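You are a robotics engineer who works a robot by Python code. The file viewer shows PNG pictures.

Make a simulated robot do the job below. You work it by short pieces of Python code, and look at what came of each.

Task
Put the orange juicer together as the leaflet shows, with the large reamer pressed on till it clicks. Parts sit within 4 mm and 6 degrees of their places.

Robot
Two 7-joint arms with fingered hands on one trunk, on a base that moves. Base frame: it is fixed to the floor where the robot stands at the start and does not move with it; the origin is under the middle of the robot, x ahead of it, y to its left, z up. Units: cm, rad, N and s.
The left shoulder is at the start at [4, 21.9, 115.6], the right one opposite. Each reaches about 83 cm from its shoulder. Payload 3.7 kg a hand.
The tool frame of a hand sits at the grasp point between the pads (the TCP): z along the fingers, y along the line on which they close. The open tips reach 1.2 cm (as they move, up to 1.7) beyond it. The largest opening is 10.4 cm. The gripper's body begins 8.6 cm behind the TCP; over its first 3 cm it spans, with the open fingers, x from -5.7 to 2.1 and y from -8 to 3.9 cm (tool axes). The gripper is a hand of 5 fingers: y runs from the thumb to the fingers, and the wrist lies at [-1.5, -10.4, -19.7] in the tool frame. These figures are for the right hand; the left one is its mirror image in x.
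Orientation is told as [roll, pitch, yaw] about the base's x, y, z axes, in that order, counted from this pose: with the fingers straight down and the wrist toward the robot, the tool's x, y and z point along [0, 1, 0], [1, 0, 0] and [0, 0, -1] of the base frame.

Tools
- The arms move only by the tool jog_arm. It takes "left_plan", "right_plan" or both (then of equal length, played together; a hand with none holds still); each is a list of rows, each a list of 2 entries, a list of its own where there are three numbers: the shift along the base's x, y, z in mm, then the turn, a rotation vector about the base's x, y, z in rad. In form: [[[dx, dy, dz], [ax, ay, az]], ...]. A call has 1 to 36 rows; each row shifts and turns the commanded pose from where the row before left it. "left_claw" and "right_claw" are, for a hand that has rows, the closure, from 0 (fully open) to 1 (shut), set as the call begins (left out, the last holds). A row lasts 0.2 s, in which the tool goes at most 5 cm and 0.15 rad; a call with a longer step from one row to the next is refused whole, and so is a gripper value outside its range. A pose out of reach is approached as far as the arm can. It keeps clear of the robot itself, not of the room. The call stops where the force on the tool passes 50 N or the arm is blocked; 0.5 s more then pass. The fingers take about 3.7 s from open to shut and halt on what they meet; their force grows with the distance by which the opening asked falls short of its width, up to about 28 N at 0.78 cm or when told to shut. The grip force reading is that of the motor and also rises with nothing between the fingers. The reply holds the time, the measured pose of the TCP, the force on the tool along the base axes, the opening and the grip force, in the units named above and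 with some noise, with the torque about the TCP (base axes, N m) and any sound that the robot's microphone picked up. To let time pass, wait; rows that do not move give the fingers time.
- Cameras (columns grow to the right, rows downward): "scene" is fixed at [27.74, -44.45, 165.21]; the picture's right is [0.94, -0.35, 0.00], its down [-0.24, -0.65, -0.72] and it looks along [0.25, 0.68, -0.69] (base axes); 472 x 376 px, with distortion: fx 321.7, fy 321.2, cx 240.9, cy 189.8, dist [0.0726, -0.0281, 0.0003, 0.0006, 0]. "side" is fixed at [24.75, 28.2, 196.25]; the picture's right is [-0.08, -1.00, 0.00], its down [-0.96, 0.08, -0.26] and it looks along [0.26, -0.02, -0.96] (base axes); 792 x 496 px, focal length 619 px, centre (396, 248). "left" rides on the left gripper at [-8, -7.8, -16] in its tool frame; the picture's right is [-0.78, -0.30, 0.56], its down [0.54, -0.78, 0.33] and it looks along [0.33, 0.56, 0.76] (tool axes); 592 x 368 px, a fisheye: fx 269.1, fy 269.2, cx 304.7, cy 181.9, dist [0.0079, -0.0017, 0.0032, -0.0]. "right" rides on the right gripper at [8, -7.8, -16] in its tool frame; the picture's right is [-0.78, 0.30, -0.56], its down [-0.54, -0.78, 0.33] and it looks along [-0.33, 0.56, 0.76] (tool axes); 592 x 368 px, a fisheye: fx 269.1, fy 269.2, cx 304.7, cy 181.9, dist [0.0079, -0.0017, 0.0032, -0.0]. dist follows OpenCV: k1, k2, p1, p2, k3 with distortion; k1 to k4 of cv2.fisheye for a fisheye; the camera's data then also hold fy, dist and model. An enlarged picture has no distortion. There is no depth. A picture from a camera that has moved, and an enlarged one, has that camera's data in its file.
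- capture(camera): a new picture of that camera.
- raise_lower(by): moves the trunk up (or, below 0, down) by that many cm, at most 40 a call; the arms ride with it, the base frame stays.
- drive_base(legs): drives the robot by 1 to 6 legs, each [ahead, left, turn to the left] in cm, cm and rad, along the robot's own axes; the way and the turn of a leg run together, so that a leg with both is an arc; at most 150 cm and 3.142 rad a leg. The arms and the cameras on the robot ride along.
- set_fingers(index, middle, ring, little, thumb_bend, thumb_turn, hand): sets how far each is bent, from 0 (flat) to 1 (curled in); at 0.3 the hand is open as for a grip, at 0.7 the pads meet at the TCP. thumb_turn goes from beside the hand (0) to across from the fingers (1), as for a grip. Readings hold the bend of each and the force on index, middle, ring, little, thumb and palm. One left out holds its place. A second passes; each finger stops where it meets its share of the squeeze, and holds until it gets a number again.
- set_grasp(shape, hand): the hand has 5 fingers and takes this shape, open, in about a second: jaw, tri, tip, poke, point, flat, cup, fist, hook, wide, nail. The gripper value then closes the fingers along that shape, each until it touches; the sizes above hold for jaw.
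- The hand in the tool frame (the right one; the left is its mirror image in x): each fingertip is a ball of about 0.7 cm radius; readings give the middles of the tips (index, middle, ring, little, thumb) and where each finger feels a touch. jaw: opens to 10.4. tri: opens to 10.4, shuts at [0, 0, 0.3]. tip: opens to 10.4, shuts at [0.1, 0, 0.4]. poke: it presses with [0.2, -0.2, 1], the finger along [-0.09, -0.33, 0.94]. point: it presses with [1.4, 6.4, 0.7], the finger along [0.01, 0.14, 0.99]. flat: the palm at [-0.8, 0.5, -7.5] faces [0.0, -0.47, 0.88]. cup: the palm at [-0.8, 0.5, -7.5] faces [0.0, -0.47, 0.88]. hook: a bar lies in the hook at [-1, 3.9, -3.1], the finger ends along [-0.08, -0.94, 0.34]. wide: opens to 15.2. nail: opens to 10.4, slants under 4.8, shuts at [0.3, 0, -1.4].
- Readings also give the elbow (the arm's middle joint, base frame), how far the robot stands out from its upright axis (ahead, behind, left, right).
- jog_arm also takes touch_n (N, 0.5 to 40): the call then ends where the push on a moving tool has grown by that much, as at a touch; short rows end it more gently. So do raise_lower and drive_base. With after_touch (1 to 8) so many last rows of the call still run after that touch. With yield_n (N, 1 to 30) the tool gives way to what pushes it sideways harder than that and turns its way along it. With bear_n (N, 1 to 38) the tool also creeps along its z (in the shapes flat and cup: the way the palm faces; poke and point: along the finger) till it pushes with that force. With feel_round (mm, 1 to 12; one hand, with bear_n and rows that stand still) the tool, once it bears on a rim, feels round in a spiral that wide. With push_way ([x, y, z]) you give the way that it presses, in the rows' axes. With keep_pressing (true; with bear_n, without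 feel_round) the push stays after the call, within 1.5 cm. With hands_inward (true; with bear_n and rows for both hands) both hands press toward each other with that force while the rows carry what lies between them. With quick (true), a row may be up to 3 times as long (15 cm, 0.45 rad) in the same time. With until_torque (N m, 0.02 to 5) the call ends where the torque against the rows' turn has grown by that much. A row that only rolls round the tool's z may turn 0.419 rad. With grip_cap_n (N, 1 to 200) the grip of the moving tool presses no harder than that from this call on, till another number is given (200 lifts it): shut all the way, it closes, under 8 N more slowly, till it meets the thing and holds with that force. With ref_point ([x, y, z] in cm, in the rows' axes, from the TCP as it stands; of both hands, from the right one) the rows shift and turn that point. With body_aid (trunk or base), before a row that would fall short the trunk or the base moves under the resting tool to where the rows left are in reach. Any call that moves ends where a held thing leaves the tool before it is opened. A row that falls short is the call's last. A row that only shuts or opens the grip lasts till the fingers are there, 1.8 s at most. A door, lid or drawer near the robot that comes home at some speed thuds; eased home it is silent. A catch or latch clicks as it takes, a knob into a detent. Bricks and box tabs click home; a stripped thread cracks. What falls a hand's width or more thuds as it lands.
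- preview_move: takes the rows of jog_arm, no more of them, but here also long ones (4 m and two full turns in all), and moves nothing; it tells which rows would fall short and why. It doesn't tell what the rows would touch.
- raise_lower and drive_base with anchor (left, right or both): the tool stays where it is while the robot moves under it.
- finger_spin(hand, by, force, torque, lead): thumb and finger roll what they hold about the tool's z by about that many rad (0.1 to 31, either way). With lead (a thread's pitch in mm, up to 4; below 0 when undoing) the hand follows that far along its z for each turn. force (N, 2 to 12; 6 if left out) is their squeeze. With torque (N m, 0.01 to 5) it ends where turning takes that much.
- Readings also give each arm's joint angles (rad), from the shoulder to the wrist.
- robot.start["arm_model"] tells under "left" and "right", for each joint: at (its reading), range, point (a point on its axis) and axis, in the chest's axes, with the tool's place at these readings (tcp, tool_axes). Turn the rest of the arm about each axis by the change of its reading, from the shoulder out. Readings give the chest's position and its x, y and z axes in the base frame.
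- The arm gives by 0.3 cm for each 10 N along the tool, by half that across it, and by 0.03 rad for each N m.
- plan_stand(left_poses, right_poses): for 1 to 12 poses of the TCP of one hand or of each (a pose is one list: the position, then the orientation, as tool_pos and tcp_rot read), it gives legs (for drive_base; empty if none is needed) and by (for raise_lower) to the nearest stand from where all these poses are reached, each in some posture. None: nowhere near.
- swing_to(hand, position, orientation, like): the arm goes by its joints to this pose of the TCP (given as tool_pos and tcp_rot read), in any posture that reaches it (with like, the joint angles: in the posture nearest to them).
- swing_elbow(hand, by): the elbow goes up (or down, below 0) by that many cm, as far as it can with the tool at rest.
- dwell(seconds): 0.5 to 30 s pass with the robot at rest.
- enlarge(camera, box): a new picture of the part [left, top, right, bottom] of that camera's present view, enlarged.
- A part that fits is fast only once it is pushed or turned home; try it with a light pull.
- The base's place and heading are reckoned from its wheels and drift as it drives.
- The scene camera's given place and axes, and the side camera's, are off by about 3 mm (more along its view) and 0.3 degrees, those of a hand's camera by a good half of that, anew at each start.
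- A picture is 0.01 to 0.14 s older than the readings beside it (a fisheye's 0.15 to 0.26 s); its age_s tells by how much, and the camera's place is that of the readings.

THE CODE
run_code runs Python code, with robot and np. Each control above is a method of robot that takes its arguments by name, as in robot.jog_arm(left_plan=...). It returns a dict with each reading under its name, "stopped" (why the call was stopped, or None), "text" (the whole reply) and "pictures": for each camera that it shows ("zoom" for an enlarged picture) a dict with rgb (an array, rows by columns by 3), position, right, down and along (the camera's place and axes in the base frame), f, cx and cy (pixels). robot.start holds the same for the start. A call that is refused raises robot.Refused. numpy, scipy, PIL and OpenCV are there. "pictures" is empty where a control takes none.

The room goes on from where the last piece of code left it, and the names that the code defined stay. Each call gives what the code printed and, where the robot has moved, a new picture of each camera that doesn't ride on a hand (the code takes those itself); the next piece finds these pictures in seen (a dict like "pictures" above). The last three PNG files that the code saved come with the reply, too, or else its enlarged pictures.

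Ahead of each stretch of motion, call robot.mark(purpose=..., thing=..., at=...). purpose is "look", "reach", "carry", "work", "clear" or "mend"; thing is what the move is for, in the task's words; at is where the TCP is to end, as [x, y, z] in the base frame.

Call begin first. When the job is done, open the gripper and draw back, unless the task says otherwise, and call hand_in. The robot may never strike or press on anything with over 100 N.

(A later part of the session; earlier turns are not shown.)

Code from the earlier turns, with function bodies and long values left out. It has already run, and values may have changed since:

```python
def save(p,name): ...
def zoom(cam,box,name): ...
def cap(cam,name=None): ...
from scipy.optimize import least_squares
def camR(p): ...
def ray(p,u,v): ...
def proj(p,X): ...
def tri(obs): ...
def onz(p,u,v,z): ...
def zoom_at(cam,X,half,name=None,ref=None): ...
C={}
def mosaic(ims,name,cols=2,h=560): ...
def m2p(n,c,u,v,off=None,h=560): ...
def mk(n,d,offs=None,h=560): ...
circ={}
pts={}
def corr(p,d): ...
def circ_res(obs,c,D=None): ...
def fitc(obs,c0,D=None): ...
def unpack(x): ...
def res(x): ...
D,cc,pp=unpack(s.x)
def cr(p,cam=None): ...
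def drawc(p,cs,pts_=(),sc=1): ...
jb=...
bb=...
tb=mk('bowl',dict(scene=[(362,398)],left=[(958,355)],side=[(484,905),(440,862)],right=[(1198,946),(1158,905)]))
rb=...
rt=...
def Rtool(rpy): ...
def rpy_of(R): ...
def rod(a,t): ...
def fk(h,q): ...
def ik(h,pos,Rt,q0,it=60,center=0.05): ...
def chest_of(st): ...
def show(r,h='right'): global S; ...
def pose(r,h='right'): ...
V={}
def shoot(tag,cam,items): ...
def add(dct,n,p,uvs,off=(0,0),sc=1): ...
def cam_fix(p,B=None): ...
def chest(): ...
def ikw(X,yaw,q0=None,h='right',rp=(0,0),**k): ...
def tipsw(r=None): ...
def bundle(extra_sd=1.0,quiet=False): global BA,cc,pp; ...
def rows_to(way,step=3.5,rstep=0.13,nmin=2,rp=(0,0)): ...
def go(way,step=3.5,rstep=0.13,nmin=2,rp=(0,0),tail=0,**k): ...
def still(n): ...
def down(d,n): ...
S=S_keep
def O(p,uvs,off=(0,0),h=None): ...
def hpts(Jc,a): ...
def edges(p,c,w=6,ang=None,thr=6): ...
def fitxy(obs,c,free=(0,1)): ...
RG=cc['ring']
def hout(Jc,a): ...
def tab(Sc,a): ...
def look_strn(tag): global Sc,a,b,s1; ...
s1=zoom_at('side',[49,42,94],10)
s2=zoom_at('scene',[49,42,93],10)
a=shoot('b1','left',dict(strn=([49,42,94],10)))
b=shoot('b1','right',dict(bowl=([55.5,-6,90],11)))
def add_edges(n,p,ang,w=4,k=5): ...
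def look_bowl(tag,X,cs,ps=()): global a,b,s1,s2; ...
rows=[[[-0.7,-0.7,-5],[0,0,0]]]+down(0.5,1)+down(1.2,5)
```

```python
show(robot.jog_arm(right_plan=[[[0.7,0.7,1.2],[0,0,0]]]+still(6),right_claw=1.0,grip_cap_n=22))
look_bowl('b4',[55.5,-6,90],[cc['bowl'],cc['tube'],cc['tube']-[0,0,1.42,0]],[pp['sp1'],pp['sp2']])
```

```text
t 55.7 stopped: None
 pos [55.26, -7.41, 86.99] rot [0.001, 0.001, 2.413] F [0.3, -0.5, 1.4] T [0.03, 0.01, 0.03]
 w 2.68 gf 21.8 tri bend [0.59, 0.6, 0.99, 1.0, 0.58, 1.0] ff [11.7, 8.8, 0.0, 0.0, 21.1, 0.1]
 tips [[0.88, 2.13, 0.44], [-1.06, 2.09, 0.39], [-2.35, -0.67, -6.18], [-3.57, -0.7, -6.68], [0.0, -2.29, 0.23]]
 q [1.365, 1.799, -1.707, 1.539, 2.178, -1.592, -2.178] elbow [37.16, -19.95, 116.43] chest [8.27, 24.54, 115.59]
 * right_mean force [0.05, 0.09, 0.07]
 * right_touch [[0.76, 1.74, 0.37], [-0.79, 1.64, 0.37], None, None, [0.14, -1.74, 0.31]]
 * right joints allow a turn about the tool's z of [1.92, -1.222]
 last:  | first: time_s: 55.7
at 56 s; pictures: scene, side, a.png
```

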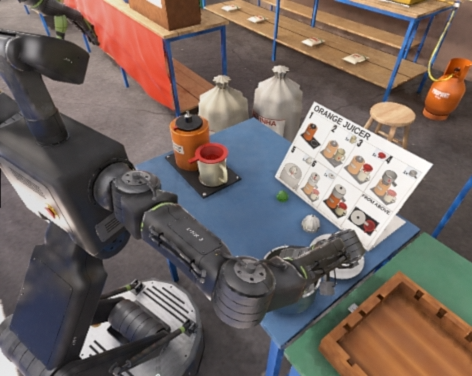

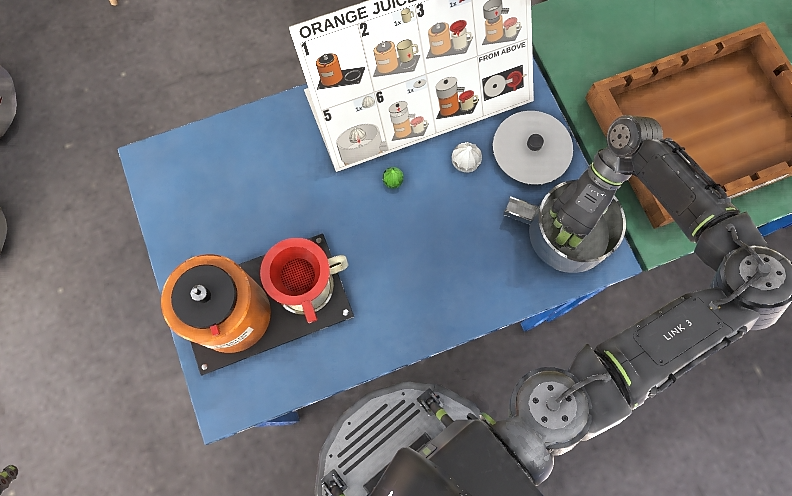

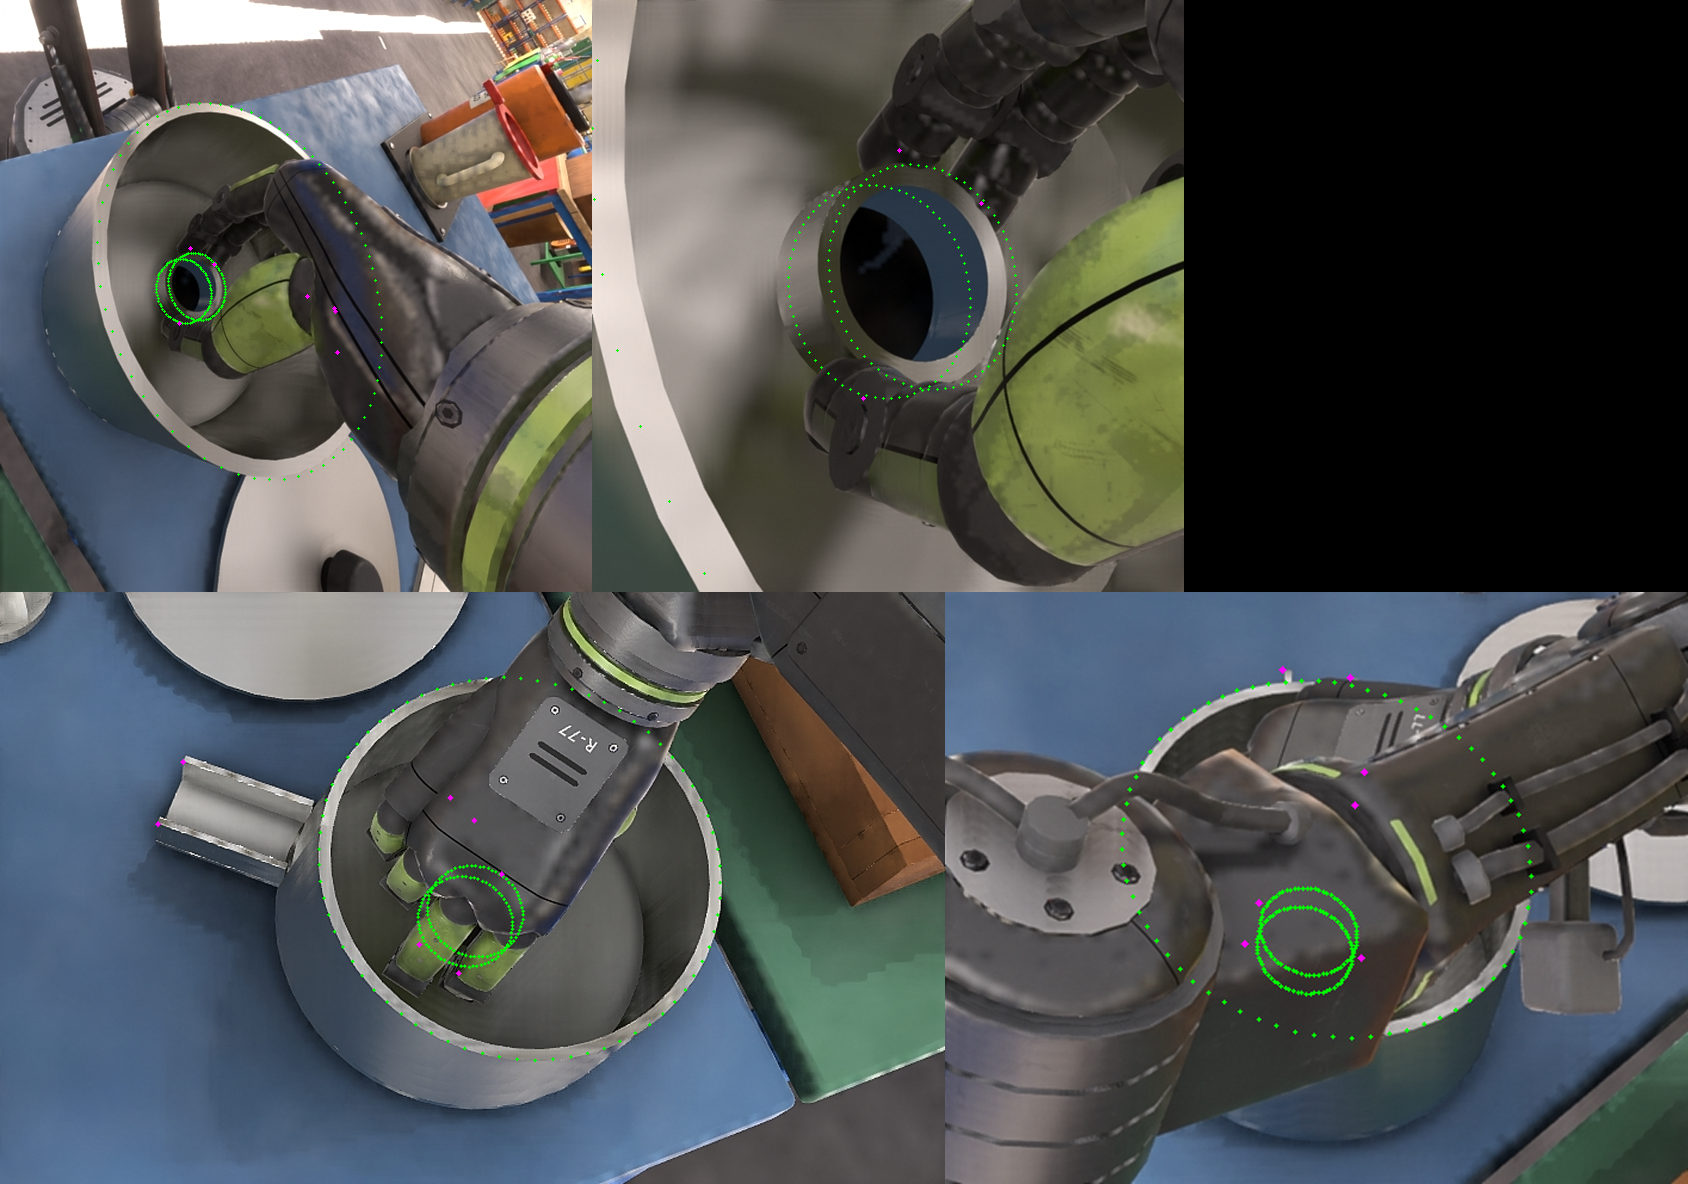

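```python
robot.mark(purpose='carry',thing='bowl',at=[45.75,55.9,103.6])
go([(55.3,-7.3,91,138)],step=1.2,tail=2)
P,R=pose(S)
def bowl_model(P,R):
    return [np.r_[P+R@[0.08,0.05,-0.15],1.89],np.r_[P+R@[0.08,0.05,-6.13],7.567]]
look_bowl('b5',P+[0,1,3],bowl_model(P,R))
```

```text
t 57.2 stopped: None
 pos [55.36, -7.38, 90.99] rot [0.002, 0.001, 2.406] F [0.4, 0.5, -2.3] T [-0.04, 0.01, 0.03]
 w 2.71 gf 21.8 tri bend [0.59, 0.6, 1.0, 1.0, 0.58, 1.0] ff [11.6, 9.3, 0.0, 0.1, 20.7, 0.0]
 tips [[0.88, 2.13, 0.44], [-0.87, 2.13, 0.35], [-2.45, -0.33, -6.63], [-3.73, -0.59, -7.1], [0.0, -2.29, 0.23]]
 q [1.388, 1.829, -1.597, 1.567, 2.176, -1.696, -2.1] elbow [36.28, -20.39, 116.73] chest [8.28, 24.53, 115.59]
 * right_mean force [0.27, -0.05, -2.59]
 * right_touch [[0.77, 1.65, 0.43], [-0.76, 1.67, 0.39], None, None, [0.03, -1.79, 0.35]]
 * right joints allow a turn about the tool's z of [1.92, -1.222]
 last:  | first: time_s: 57.2
at 57 s; pictures: scene, side, a.png
```

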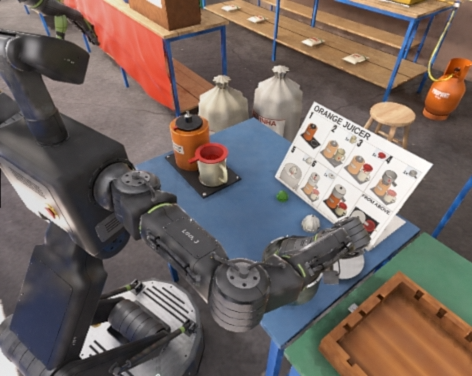

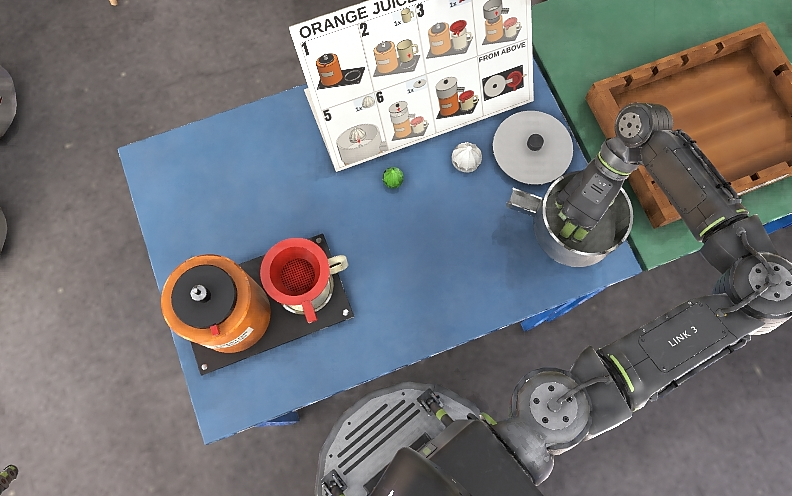

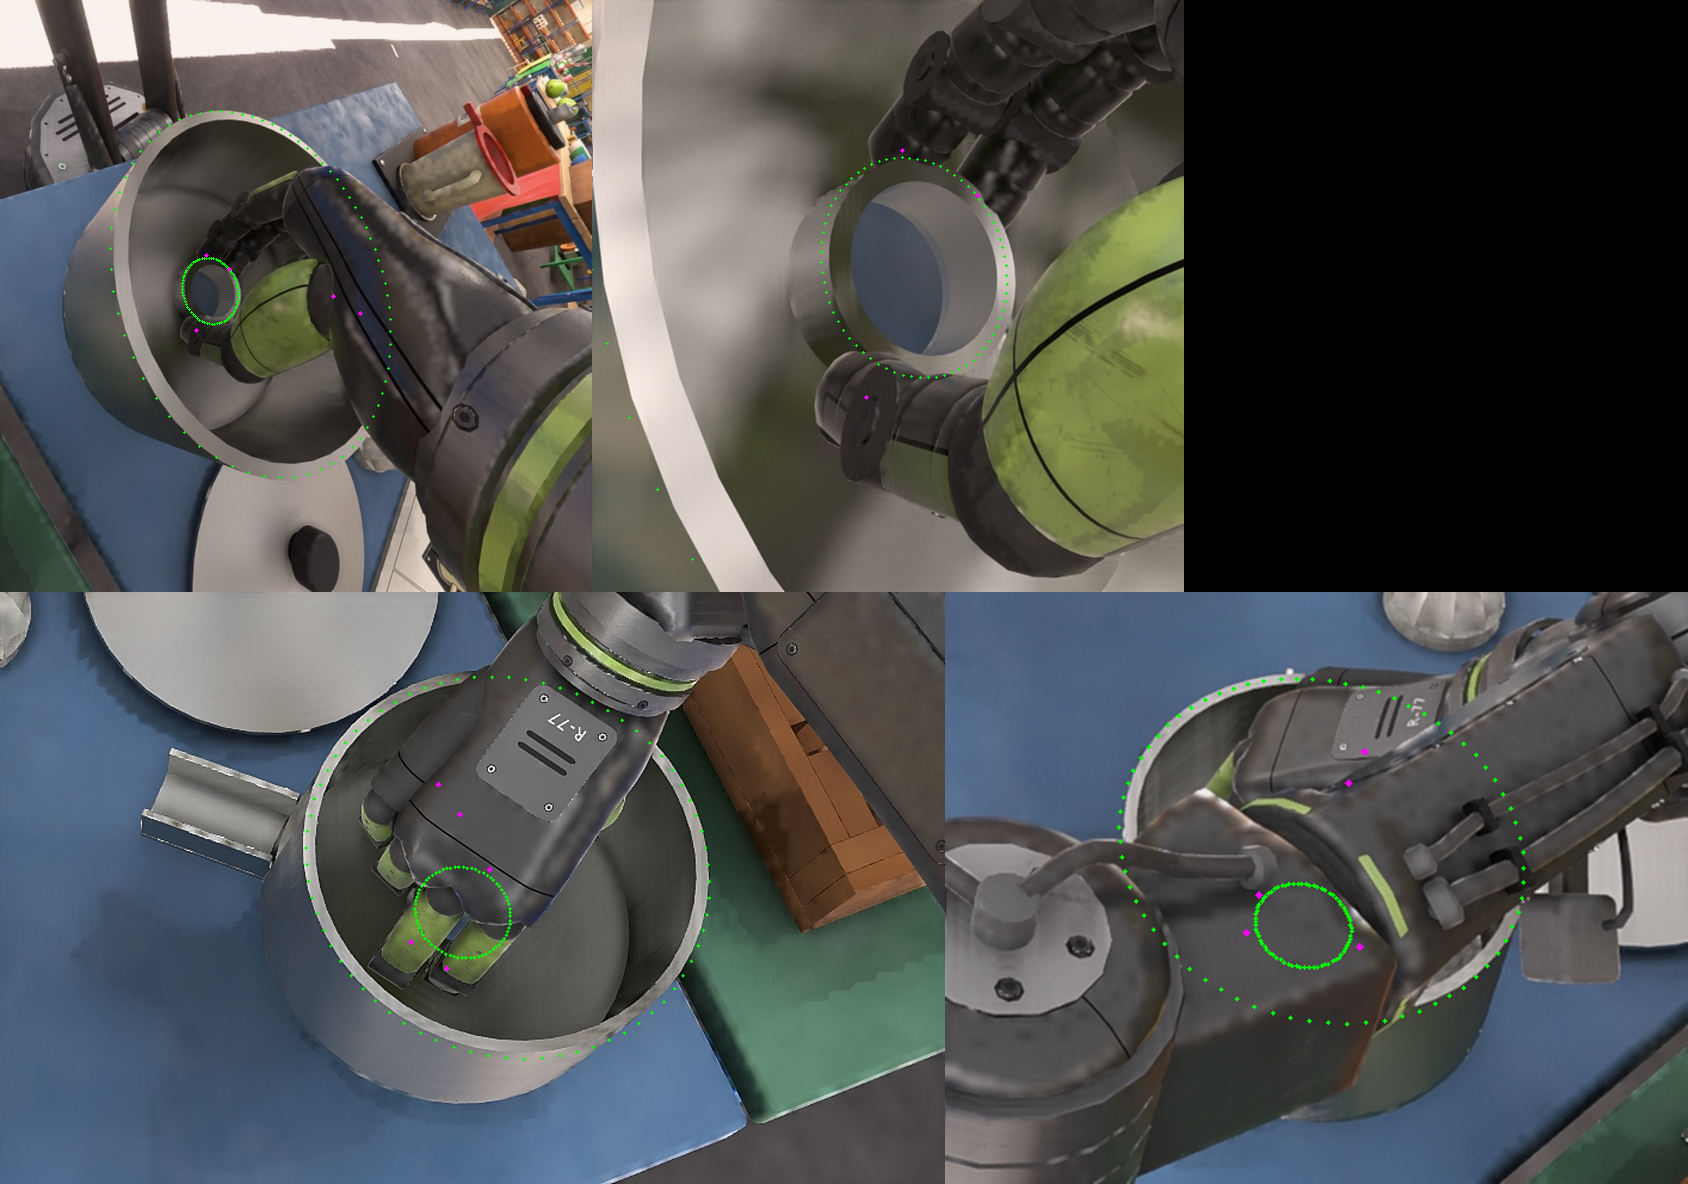

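```python
go([(55,0,100,122),(52,25,109,62),(46.8,51,112,9),(45.75,55.87,110.3,4.0)],step=3,rstep=0.12,tail=2)
def bowl_model(P,R):
    return [np.r_[P+R@[-0.03,0.0,-0.3],1.89],np.r_[P+R@[-0.03,0.0,-6.28],7.567]]
def spout(c,a):
    a=np.radians(a);u=np.array([np.cos(a),np.sin(a),0]);v=np.array([-u[1],u[0],0])
    return [c[:3]+r*u+s*v-[0,0,.56] for r in (12.86,) for s in(-1.46,1.46)]
def look_top(tag):
    global b,s1,s2,a,P,R,bm
    P,R=pose(S); bm=bowl_model(P,R); X=P+[0.5,-2,0]
    b=shoot(tag,'right',dict(bowl=(P+[0,0,0],13),tube=(P-[0,0,1],5)))
    s1=zoom_at('side',X,12); s2=zoom_at('scene',X,12); a=shoot(tag,'left',dict(top=(X,12)))
    mosaic([drawc(cam_fix(p),bm+[cc['body'],cc['boss'],RG],spout(bm[0],-73.7)+[pp[k] for k in('shaft','screwNL','screwNR','screwFR')]) for p in (b[0],b[1],a[0],s1,s2)],'a.png',cols=3,h=592)
RG=cc['ring']
look_top('b6')
```

```text
t 63.7 stopped: None
 pos [45.75, 55.88, 110.33] rot [-0.001, -0.004, 0.076] F [0.3, -0.6, -1.6] T [-0.01, -0.01, 0.01]
 w 2.72 gf 22.3 tri bend [0.59, 0.6, 1.0, 1.0, 0.58, 1.0] ff [12.2, 10.6, 0.1, 0.0, 21.2, 0.0]
 tips [[0.83, 2.05, 0.39], [-0.87, 2.13, 0.35], [-2.45, -0.33, -6.63], [-3.73, -0.59, -7.1], [0.0, -2.29, 0.23]]
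 q [2.044, 0.01, -1.658, 1.457, 1.435, -1.773, 1.885] elbow [46.34, 26.11, 129.71] chest [8.23, 25.02, 115.5]
 * right_mean force [-0.1, 0.17, -2.36]
 * right_touch [[0.67, 1.7, 0.36], [-0.75, 1.65, 0.37], None, None, [0.11, -1.83, 0.26]]
 * right joints allow a turn about the tool's z of [0.873, -3.142]
 last:  | first: time_s: 63.7
at 64 s; pictures: scene, side, a.png
```

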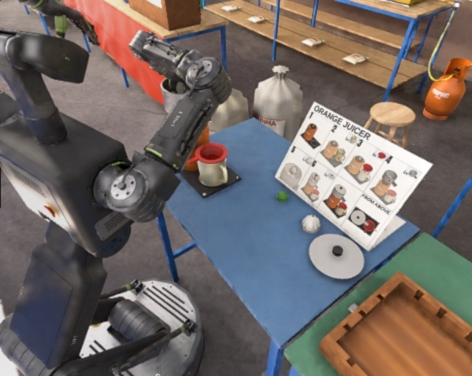

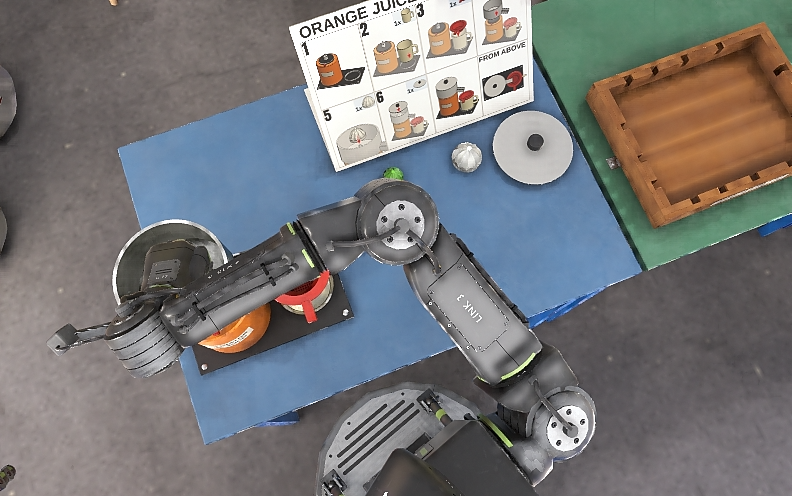

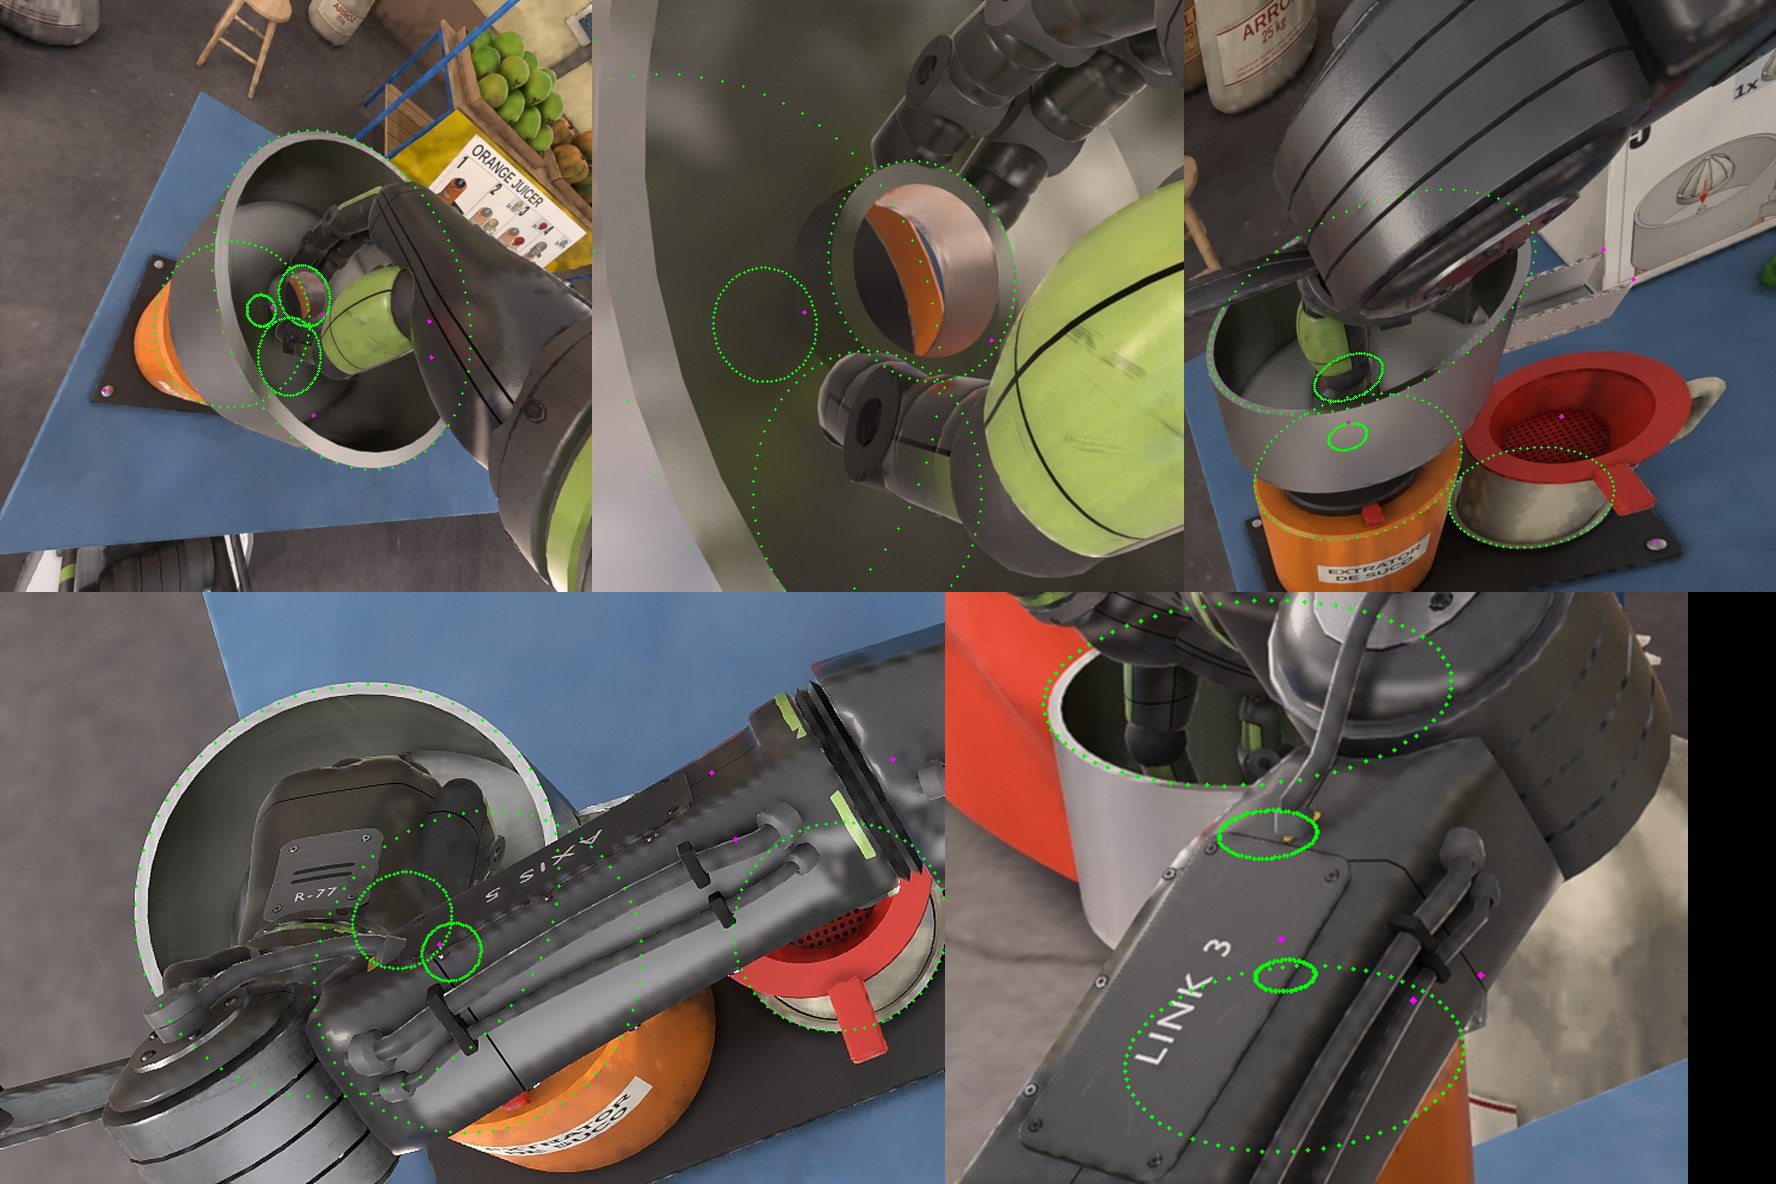

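```python
def fit_tilt(obs,c):
    def f(x):
        n=np.array([x[3],x[4],1.]);n/=np.linalg.norm(n);r=[]
        for q,u,v in obs:
            o,d=ray(q,u,v);X=o+d*((x[:3]-o)@n)/(d@n);r.append(np.linalg.norm(X-x[:3])-c[3])
        return np.array(r)
    s=least_squares(f,np.r_[c[:3],0,0],loss='cauchy',f_scale=.03);return s.x[:3],np.degrees(s.x[3:]),np.median(abs(s.fun))
E={k:edges(p,bm[1],4,ang) for k,p,ang in(('r',b[0],(-20,230)),('l',a[0],(80,310)),('side',s1,(-70,110)),('scene',s2,(140,250)))}
for k in E: print(k,fitxy(E[k],bm[1]),fit_tilt(E[k],bm[1]))
print(fit_tilt(E['side']+E['scene'],bm[1]),fit_tilt(sum(E.values(),[]),bm[1]))
print('body l',fitxy(edges(a[0],cc['body'],4,(90,260),thr=3),cc['body']),'ring l',fitxy(edges(a[0],RG,4,(70,220)),RG))
print('body r',fitxy(edges(b[1],cc['body'],9,(-55,-25),thr=3)+edges(b[0],cc['body'],4,(115,170),thr=2),cc['body']))
z1=shoot('b6','left',dict(key=([42,55,103],5),sp=([49,45,110],5)))
mosaic([drawc(cam_fix(p),[cc['body'],cc['disc']],spout(bm[0],-73.7)) for p in z1],'a.png')
```

```text
r (array([ 45.756,  55.774, 116.61 ,   7.567]), 0.011746994806490108, 77) (array([ 45.783,  55.773, 116.543]), array([-0.283, -0.086]), np.float64(0.004912750641963726))
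l (array([ 45.642,  55.986, 116.61 ,   7.567]), 0.017321509539667268, 65) (array([ 45.552,  55.994, 116.819]), array([-0.799,  0.155]), np.float64(0.019654675636350483))
side (array([ 45.841,  55.863, 116.61 ,   7.567]), 0.00821346168973669, 60) (array([ 45.779,  55.792, 116.749]), array([-0.112, -0.31 ]), np.float64(0.004286274452995009))
scene (array([ 45.97 ,  55.839, 116.61 ,   7.567]), 0.05420576715372949, 37) (array([ 34.229, -44.25 , 168.162]), array([-27.513,  29.673]), np.float64(7.295703286569477e-05))
(array([ 45.966,  55.962, 116.434]), array([1.304, 0.157]), np.float64(0.011894925435001369)) (array([ 45.809,  55.813, 116.549]), array([-0.396,  0.816]), np.float64(0.042419829346708404))
body l (array([ 46.062,  55.91 , 100.601,   6.967]), 0.06414953936498069, 57) ring l (array([49.536, 42.418, 85.403,  5.306]), 0.004506548936663801, 50)
body r (array([ 45.812,  55.669, 100.601,   6.967]), 0.008486427352000447, 29)
at 64 s; pictures: a.png
```

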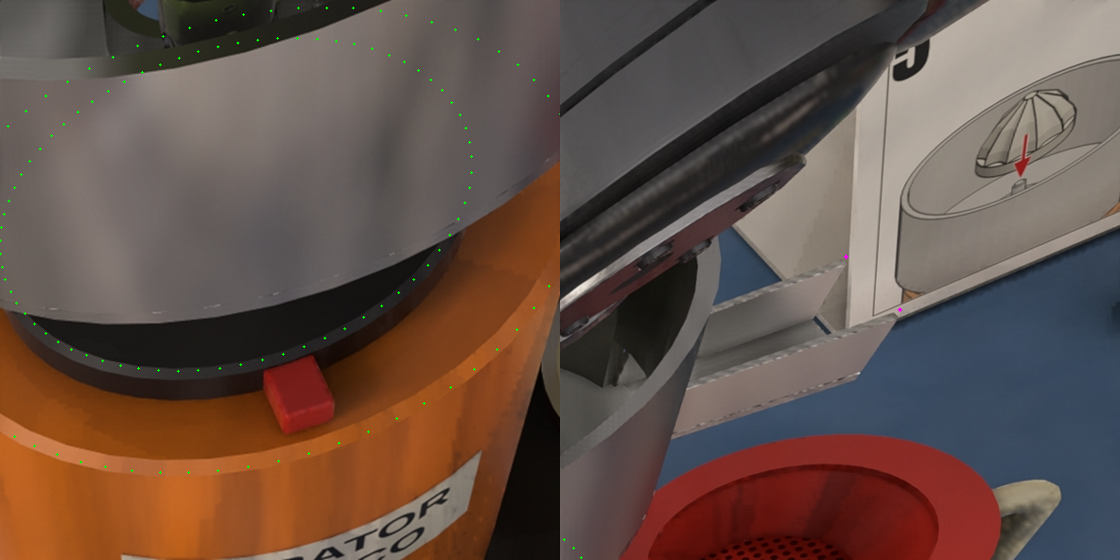

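```python
rows=[[[-0.3,0,-5],[0,0,0]]]+down(4.5,9)+down(2.4,8)
show(robot.jog_arm(right_plan=rows,touch_n=5))
look_top('b7')
```

```text
t 67.6 stopped: stopped in row 17 (right hand): the force on the tool changed by as much as was asked; the commanded pose now lies on the row's line, as far along as the tool got
 pos [45.66, 56.02, 104.03] rot [-0.001, -0.004, 0.076] F [0.3, -0.1, -1.2] T [-0.02, 0.06, 0.03]
 w 2.72 gf 21.2 tri bend [0.59, 0.6, 1.0, 1.0, 0.59, 1.0] ff [12.6, 11.0, 0.0, 0.0, 21.5, 0.0]
 tips [[0.83, 2.05, 0.39], [-0.87, 2.13, 0.35], [-2.45, -0.33, -6.63], [-3.73, -0.59, -7.1], [-0.08, -2.26, 0.31]]
 q [1.948, 0.009, -1.733, 1.532, 1.365, -1.707, 1.99] elbow [47.46, 26.71, 127.08] chest [8.23, 25.02, 115.53]
 * right_touch [[0.68, 1.68, 0.43], [-0.73, 1.69, 0.42], None, None, [-0.01, -1.87, 0.29]]
 * right joints allow a turn about the tool's z of [1.047, -3.316]
 * stopped in row 17 (right hand) the force on the tool changed by as much as was asked; the commanded pose now lies on the row's line, as far along as the tool got
 last: stopped in row 17 (right hand): the force on the tool changed by as much as was asked; the commanded pose now lies on the row's line, as far along as the tool got | first: time_s: 67.6
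at 68 s; pictures: scene, side, a.png
```

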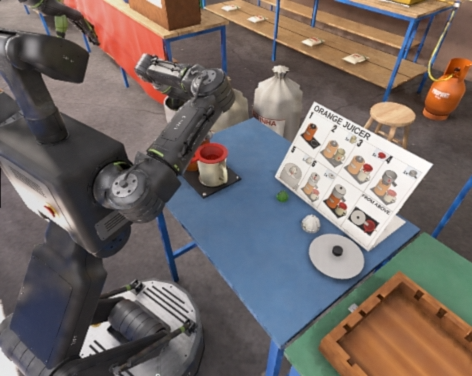

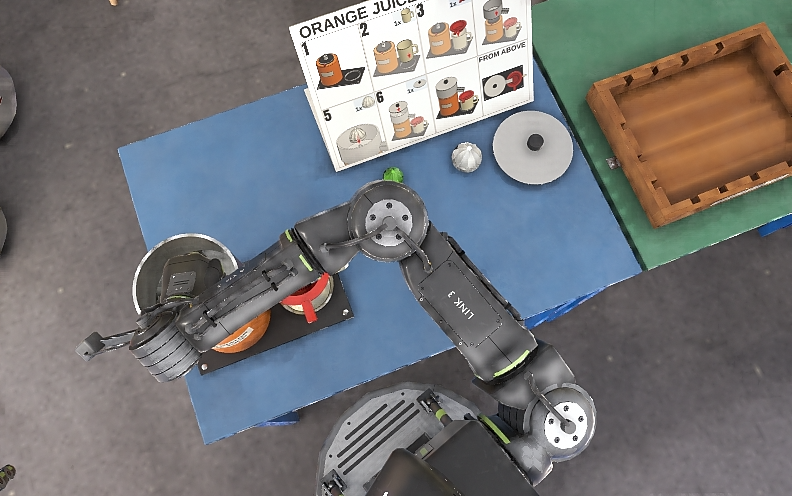

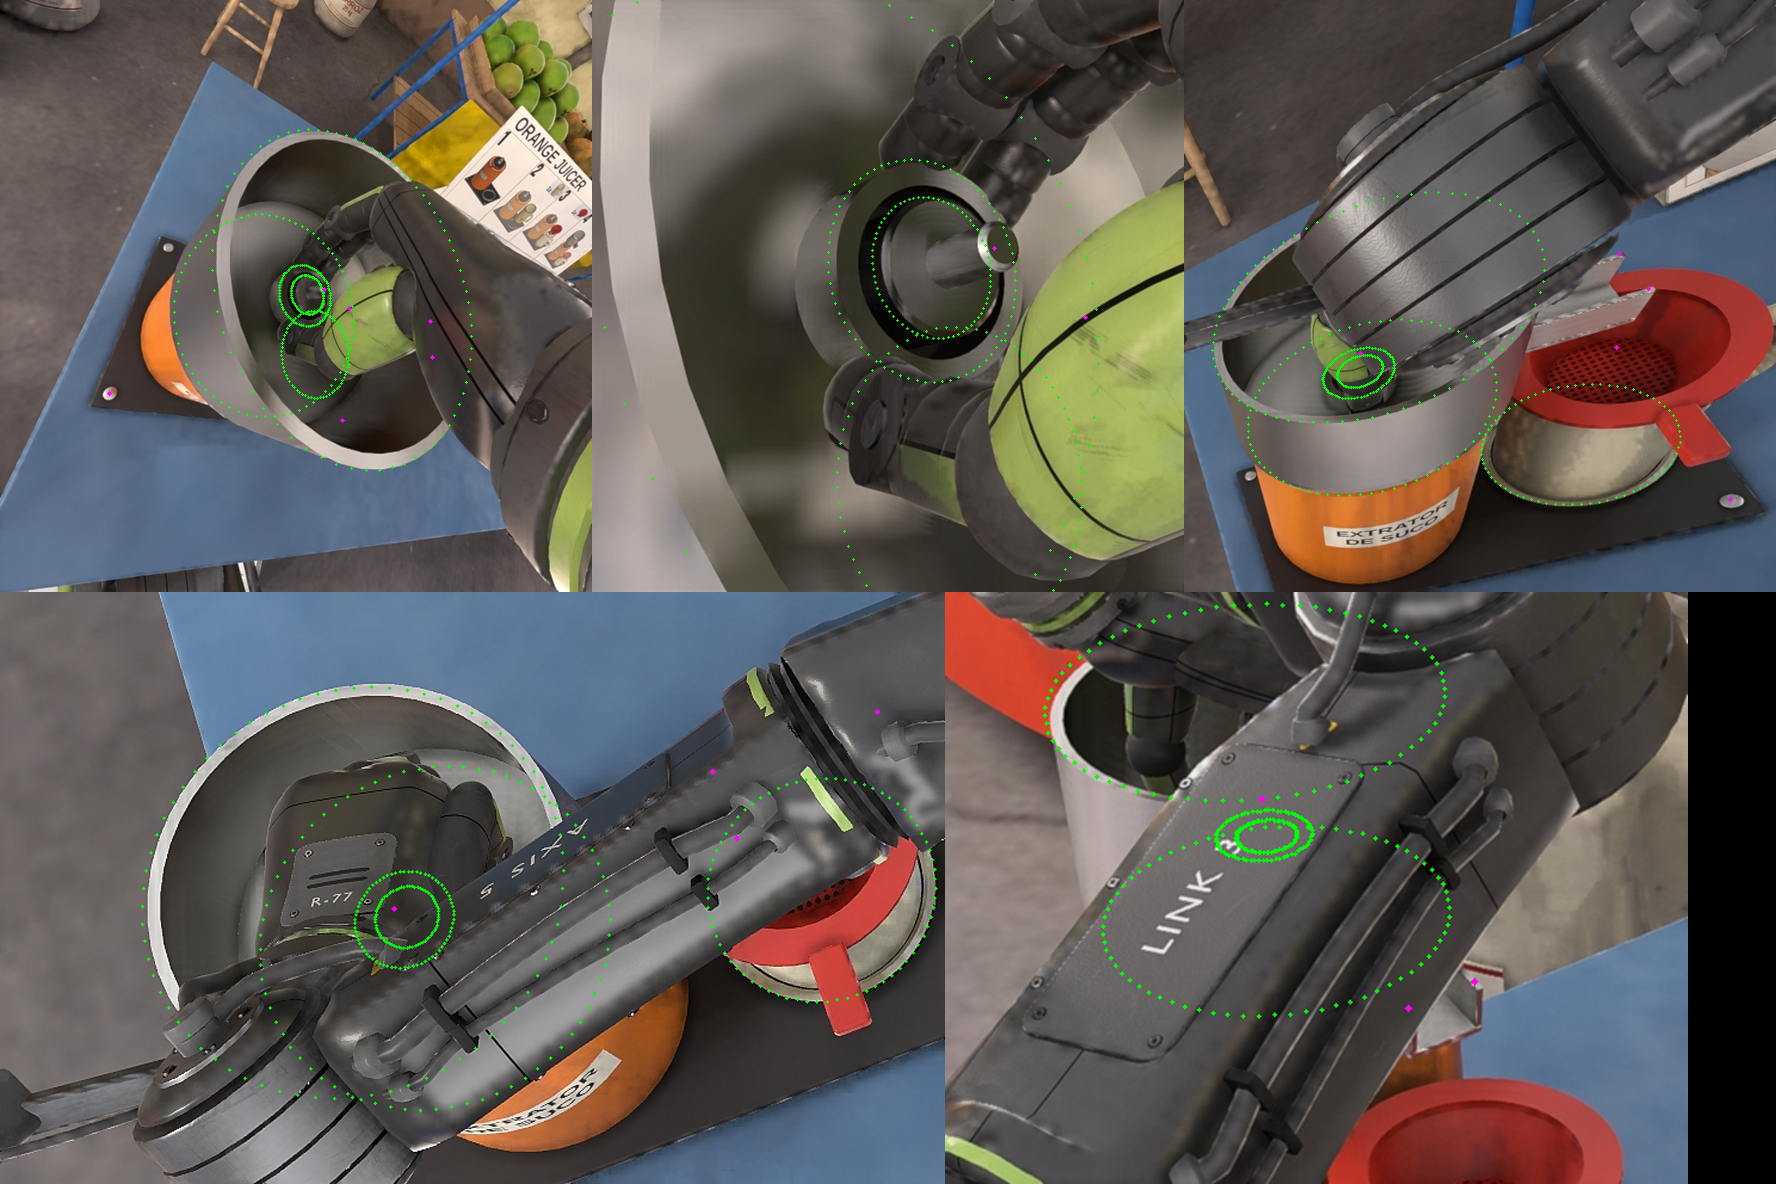

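```python
def FX(l): return [(cam_fix(p),u,v) for p,u,v in l]
def zfit(obs,xy,r):
    s=least_squares(lambda z:circ_res(obs,np.array([*xy,z[0],r])),[90]);return s.x[0].round(3),s.fun.round(2)
print('wall bottom',zfit(FX(bb),cc['bowl'][:2],7.567))
print('tube foot',zfit(FX(tb),cc['tube'][:2],1.89))
print('jug bottom',fitc(FX(jb),[56.5,22.7,84.3,4.7]))
print('reamer bottom',fitc(FX(rb),[72.5,9.8,84.3,2.9]),fitc(FX(rt),[72.5,9.8,85.3,2.9]))
M=cc['boss'][:2]
ims=[]
for p in (C['top','scene'],V['j','right','top'],V['d','left','top'],V['b6','left','key']):
    ims.append(drawc(cam_fix(p),[np.r_[M,100.8,6.77],np.r_[M,100.8,5.06],cc['disc'],cc['body'],cc['boss'],np.r_[M,101.98,1.25]],sc=2 if p['cam']=='scene' else 1.27))
mosaic(ims,'a.png',h=752)
z=zoom_at('scene',[47,50,102],5); save(z,'b.png')
```

```text
wall bottom (np.float64(85.78), array([ 0.11, -0.01,  0.14, -0.1 ,  0.03,  0.06, -0.12,  0.07, -0.02, -0.17]))
tube foot (np.float64(85.947), array([ 0.05, -0.02,  0.07, -0.03,  0.01, -0.06]))
jug bottom (array([56.582, 22.783, 84.191,  4.673]), np.float64(0.10345011460935716))
reamer bottom (array([72.504,  9.807, 84.24 ,  2.957]), np.float64(0.28778581635124434)) (array([72.513,  9.762, 85.088,  2.911]), np.float64(0.16642087963577312))
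at 68 s; pictures: a.png, b.png
```

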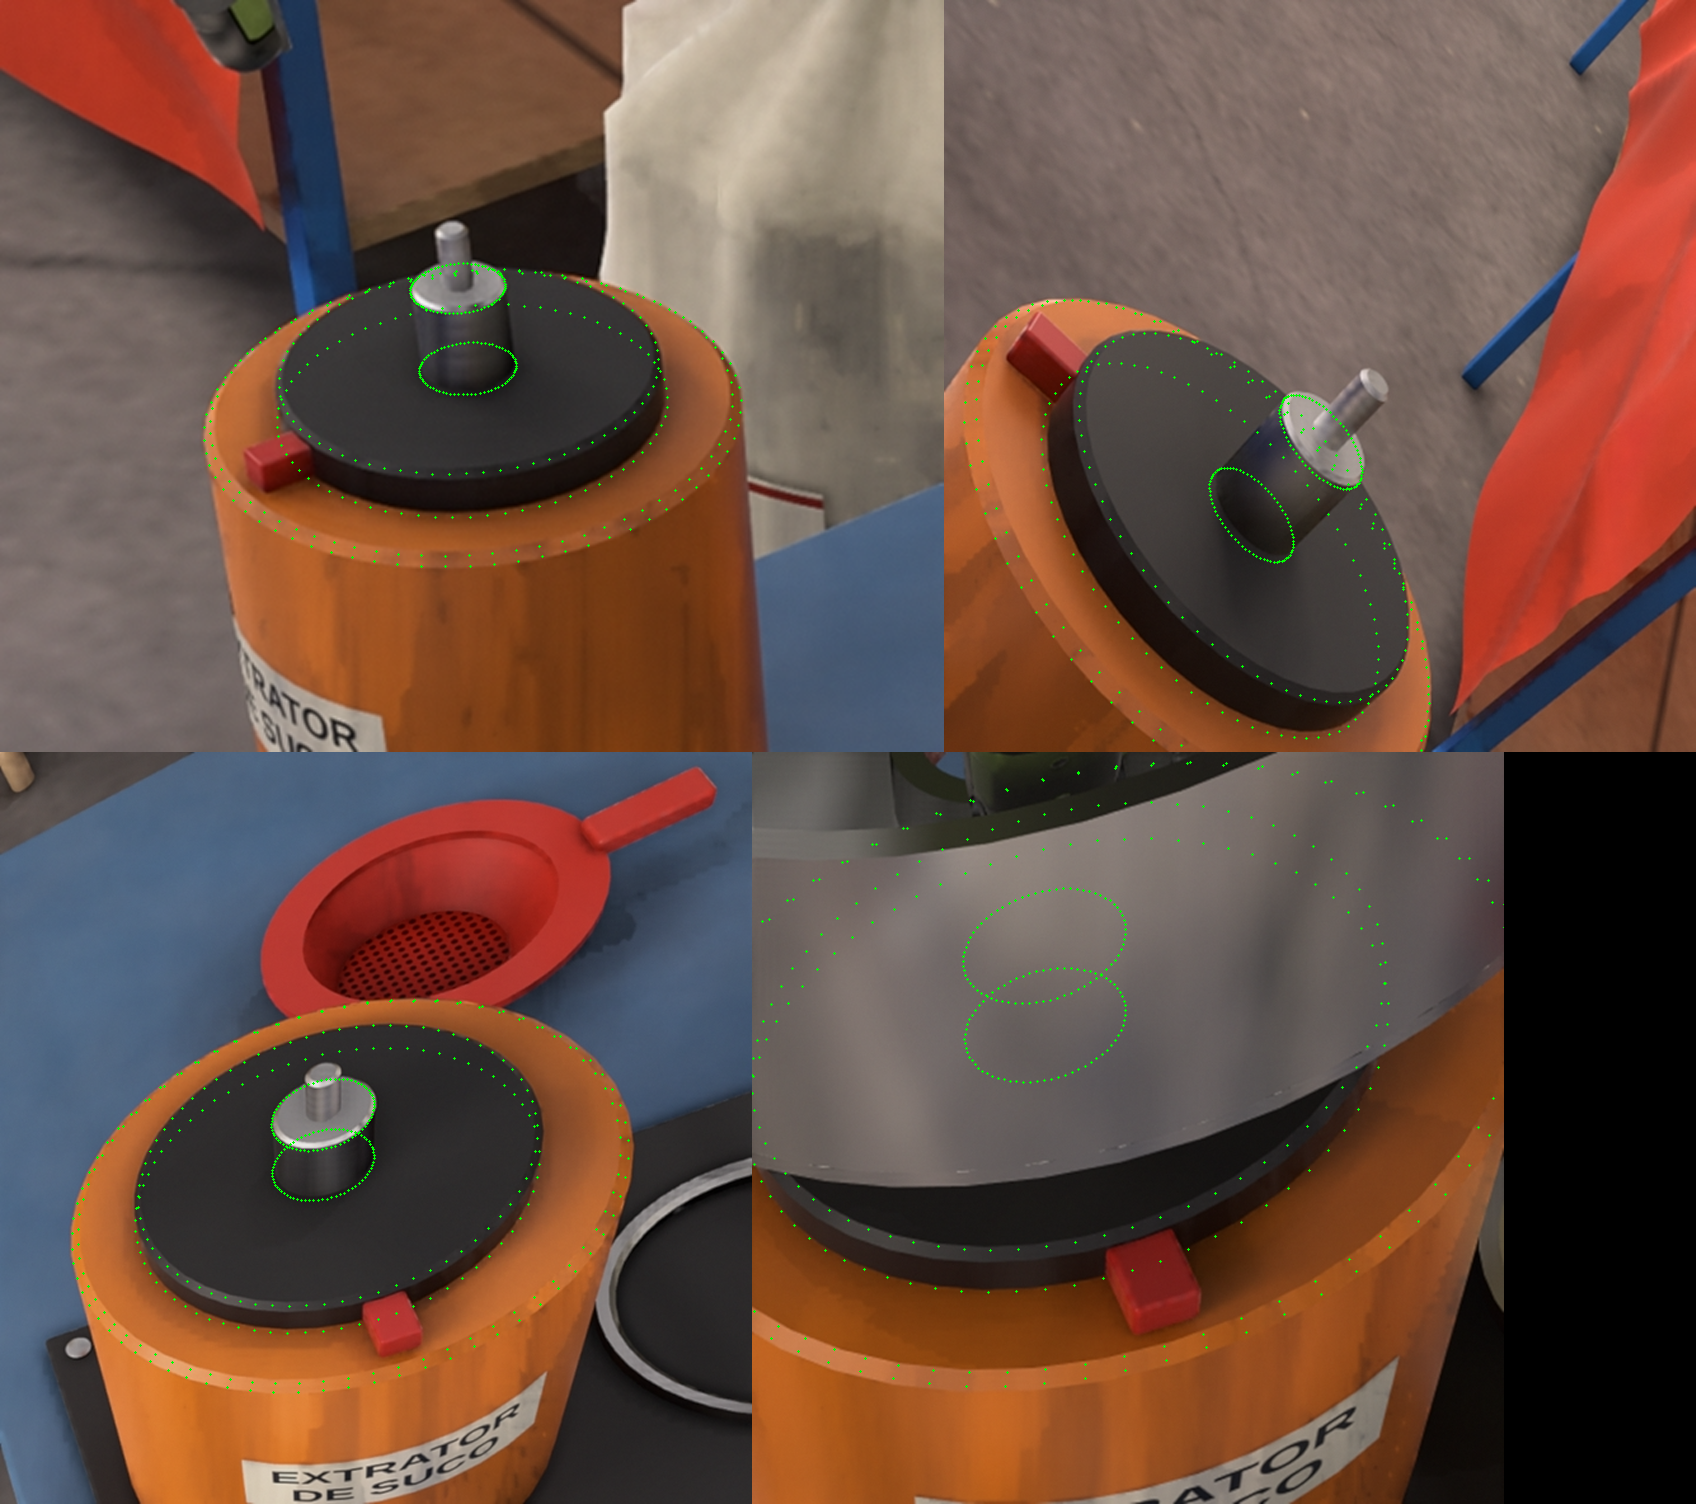

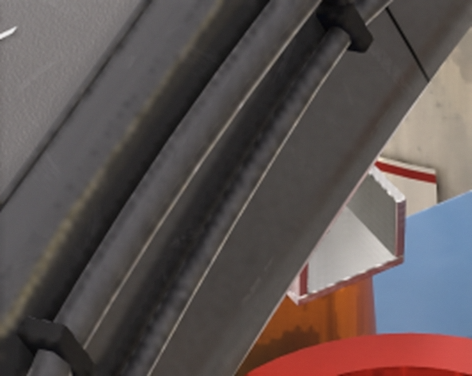

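```python
robot.mark(purpose='work',thing='bowl',at=[45.7,55.95,103.65])
show(robot.jog_arm(right_plan=still(6),bear_n=6))
look_top('b8')
```

```text
t 69.0 stopped: None
 pos [45.67, 56.01, 103.99] rot [-0.001, -0.004, 0.074] F [-0.1, -1.0, 4.8] T [0.02, 0.03, -0.04]
 w 2.72 gf 22.9 tri bend [0.59, 0.6, 1.0, 1.0, 0.58, 1.0] ff [12.7, 11.4, 0.1, 0.1, 22.4, 0.0]
 tips [[0.83, 2.05, 0.39], [-0.87, 2.13, 0.35], [-2.45, -0.33, -6.63], [-3.73, -0.59, -7.1], [-0.08, -2.26, 0.31]]
 q [1.946, 0.007, -1.733, 1.531, 1.363, -1.707, 1.99] elbow [47.34, 26.72, 126.96] chest [8.24, 24.9, 115.35]
 * right_mean force [-0.23, 0.26, 2.83]
 * right_touch [[0.69, 1.7, 0.36], [-0.69, 1.67, 0.32], None, None, [0.06, -1.8, 0.29]]
 * right joints allow a turn about the tool's z of [1.047, -3.316]
 last:  | first: time_s: 69.0
at 69 s; pictures: scene, side, a.png
```

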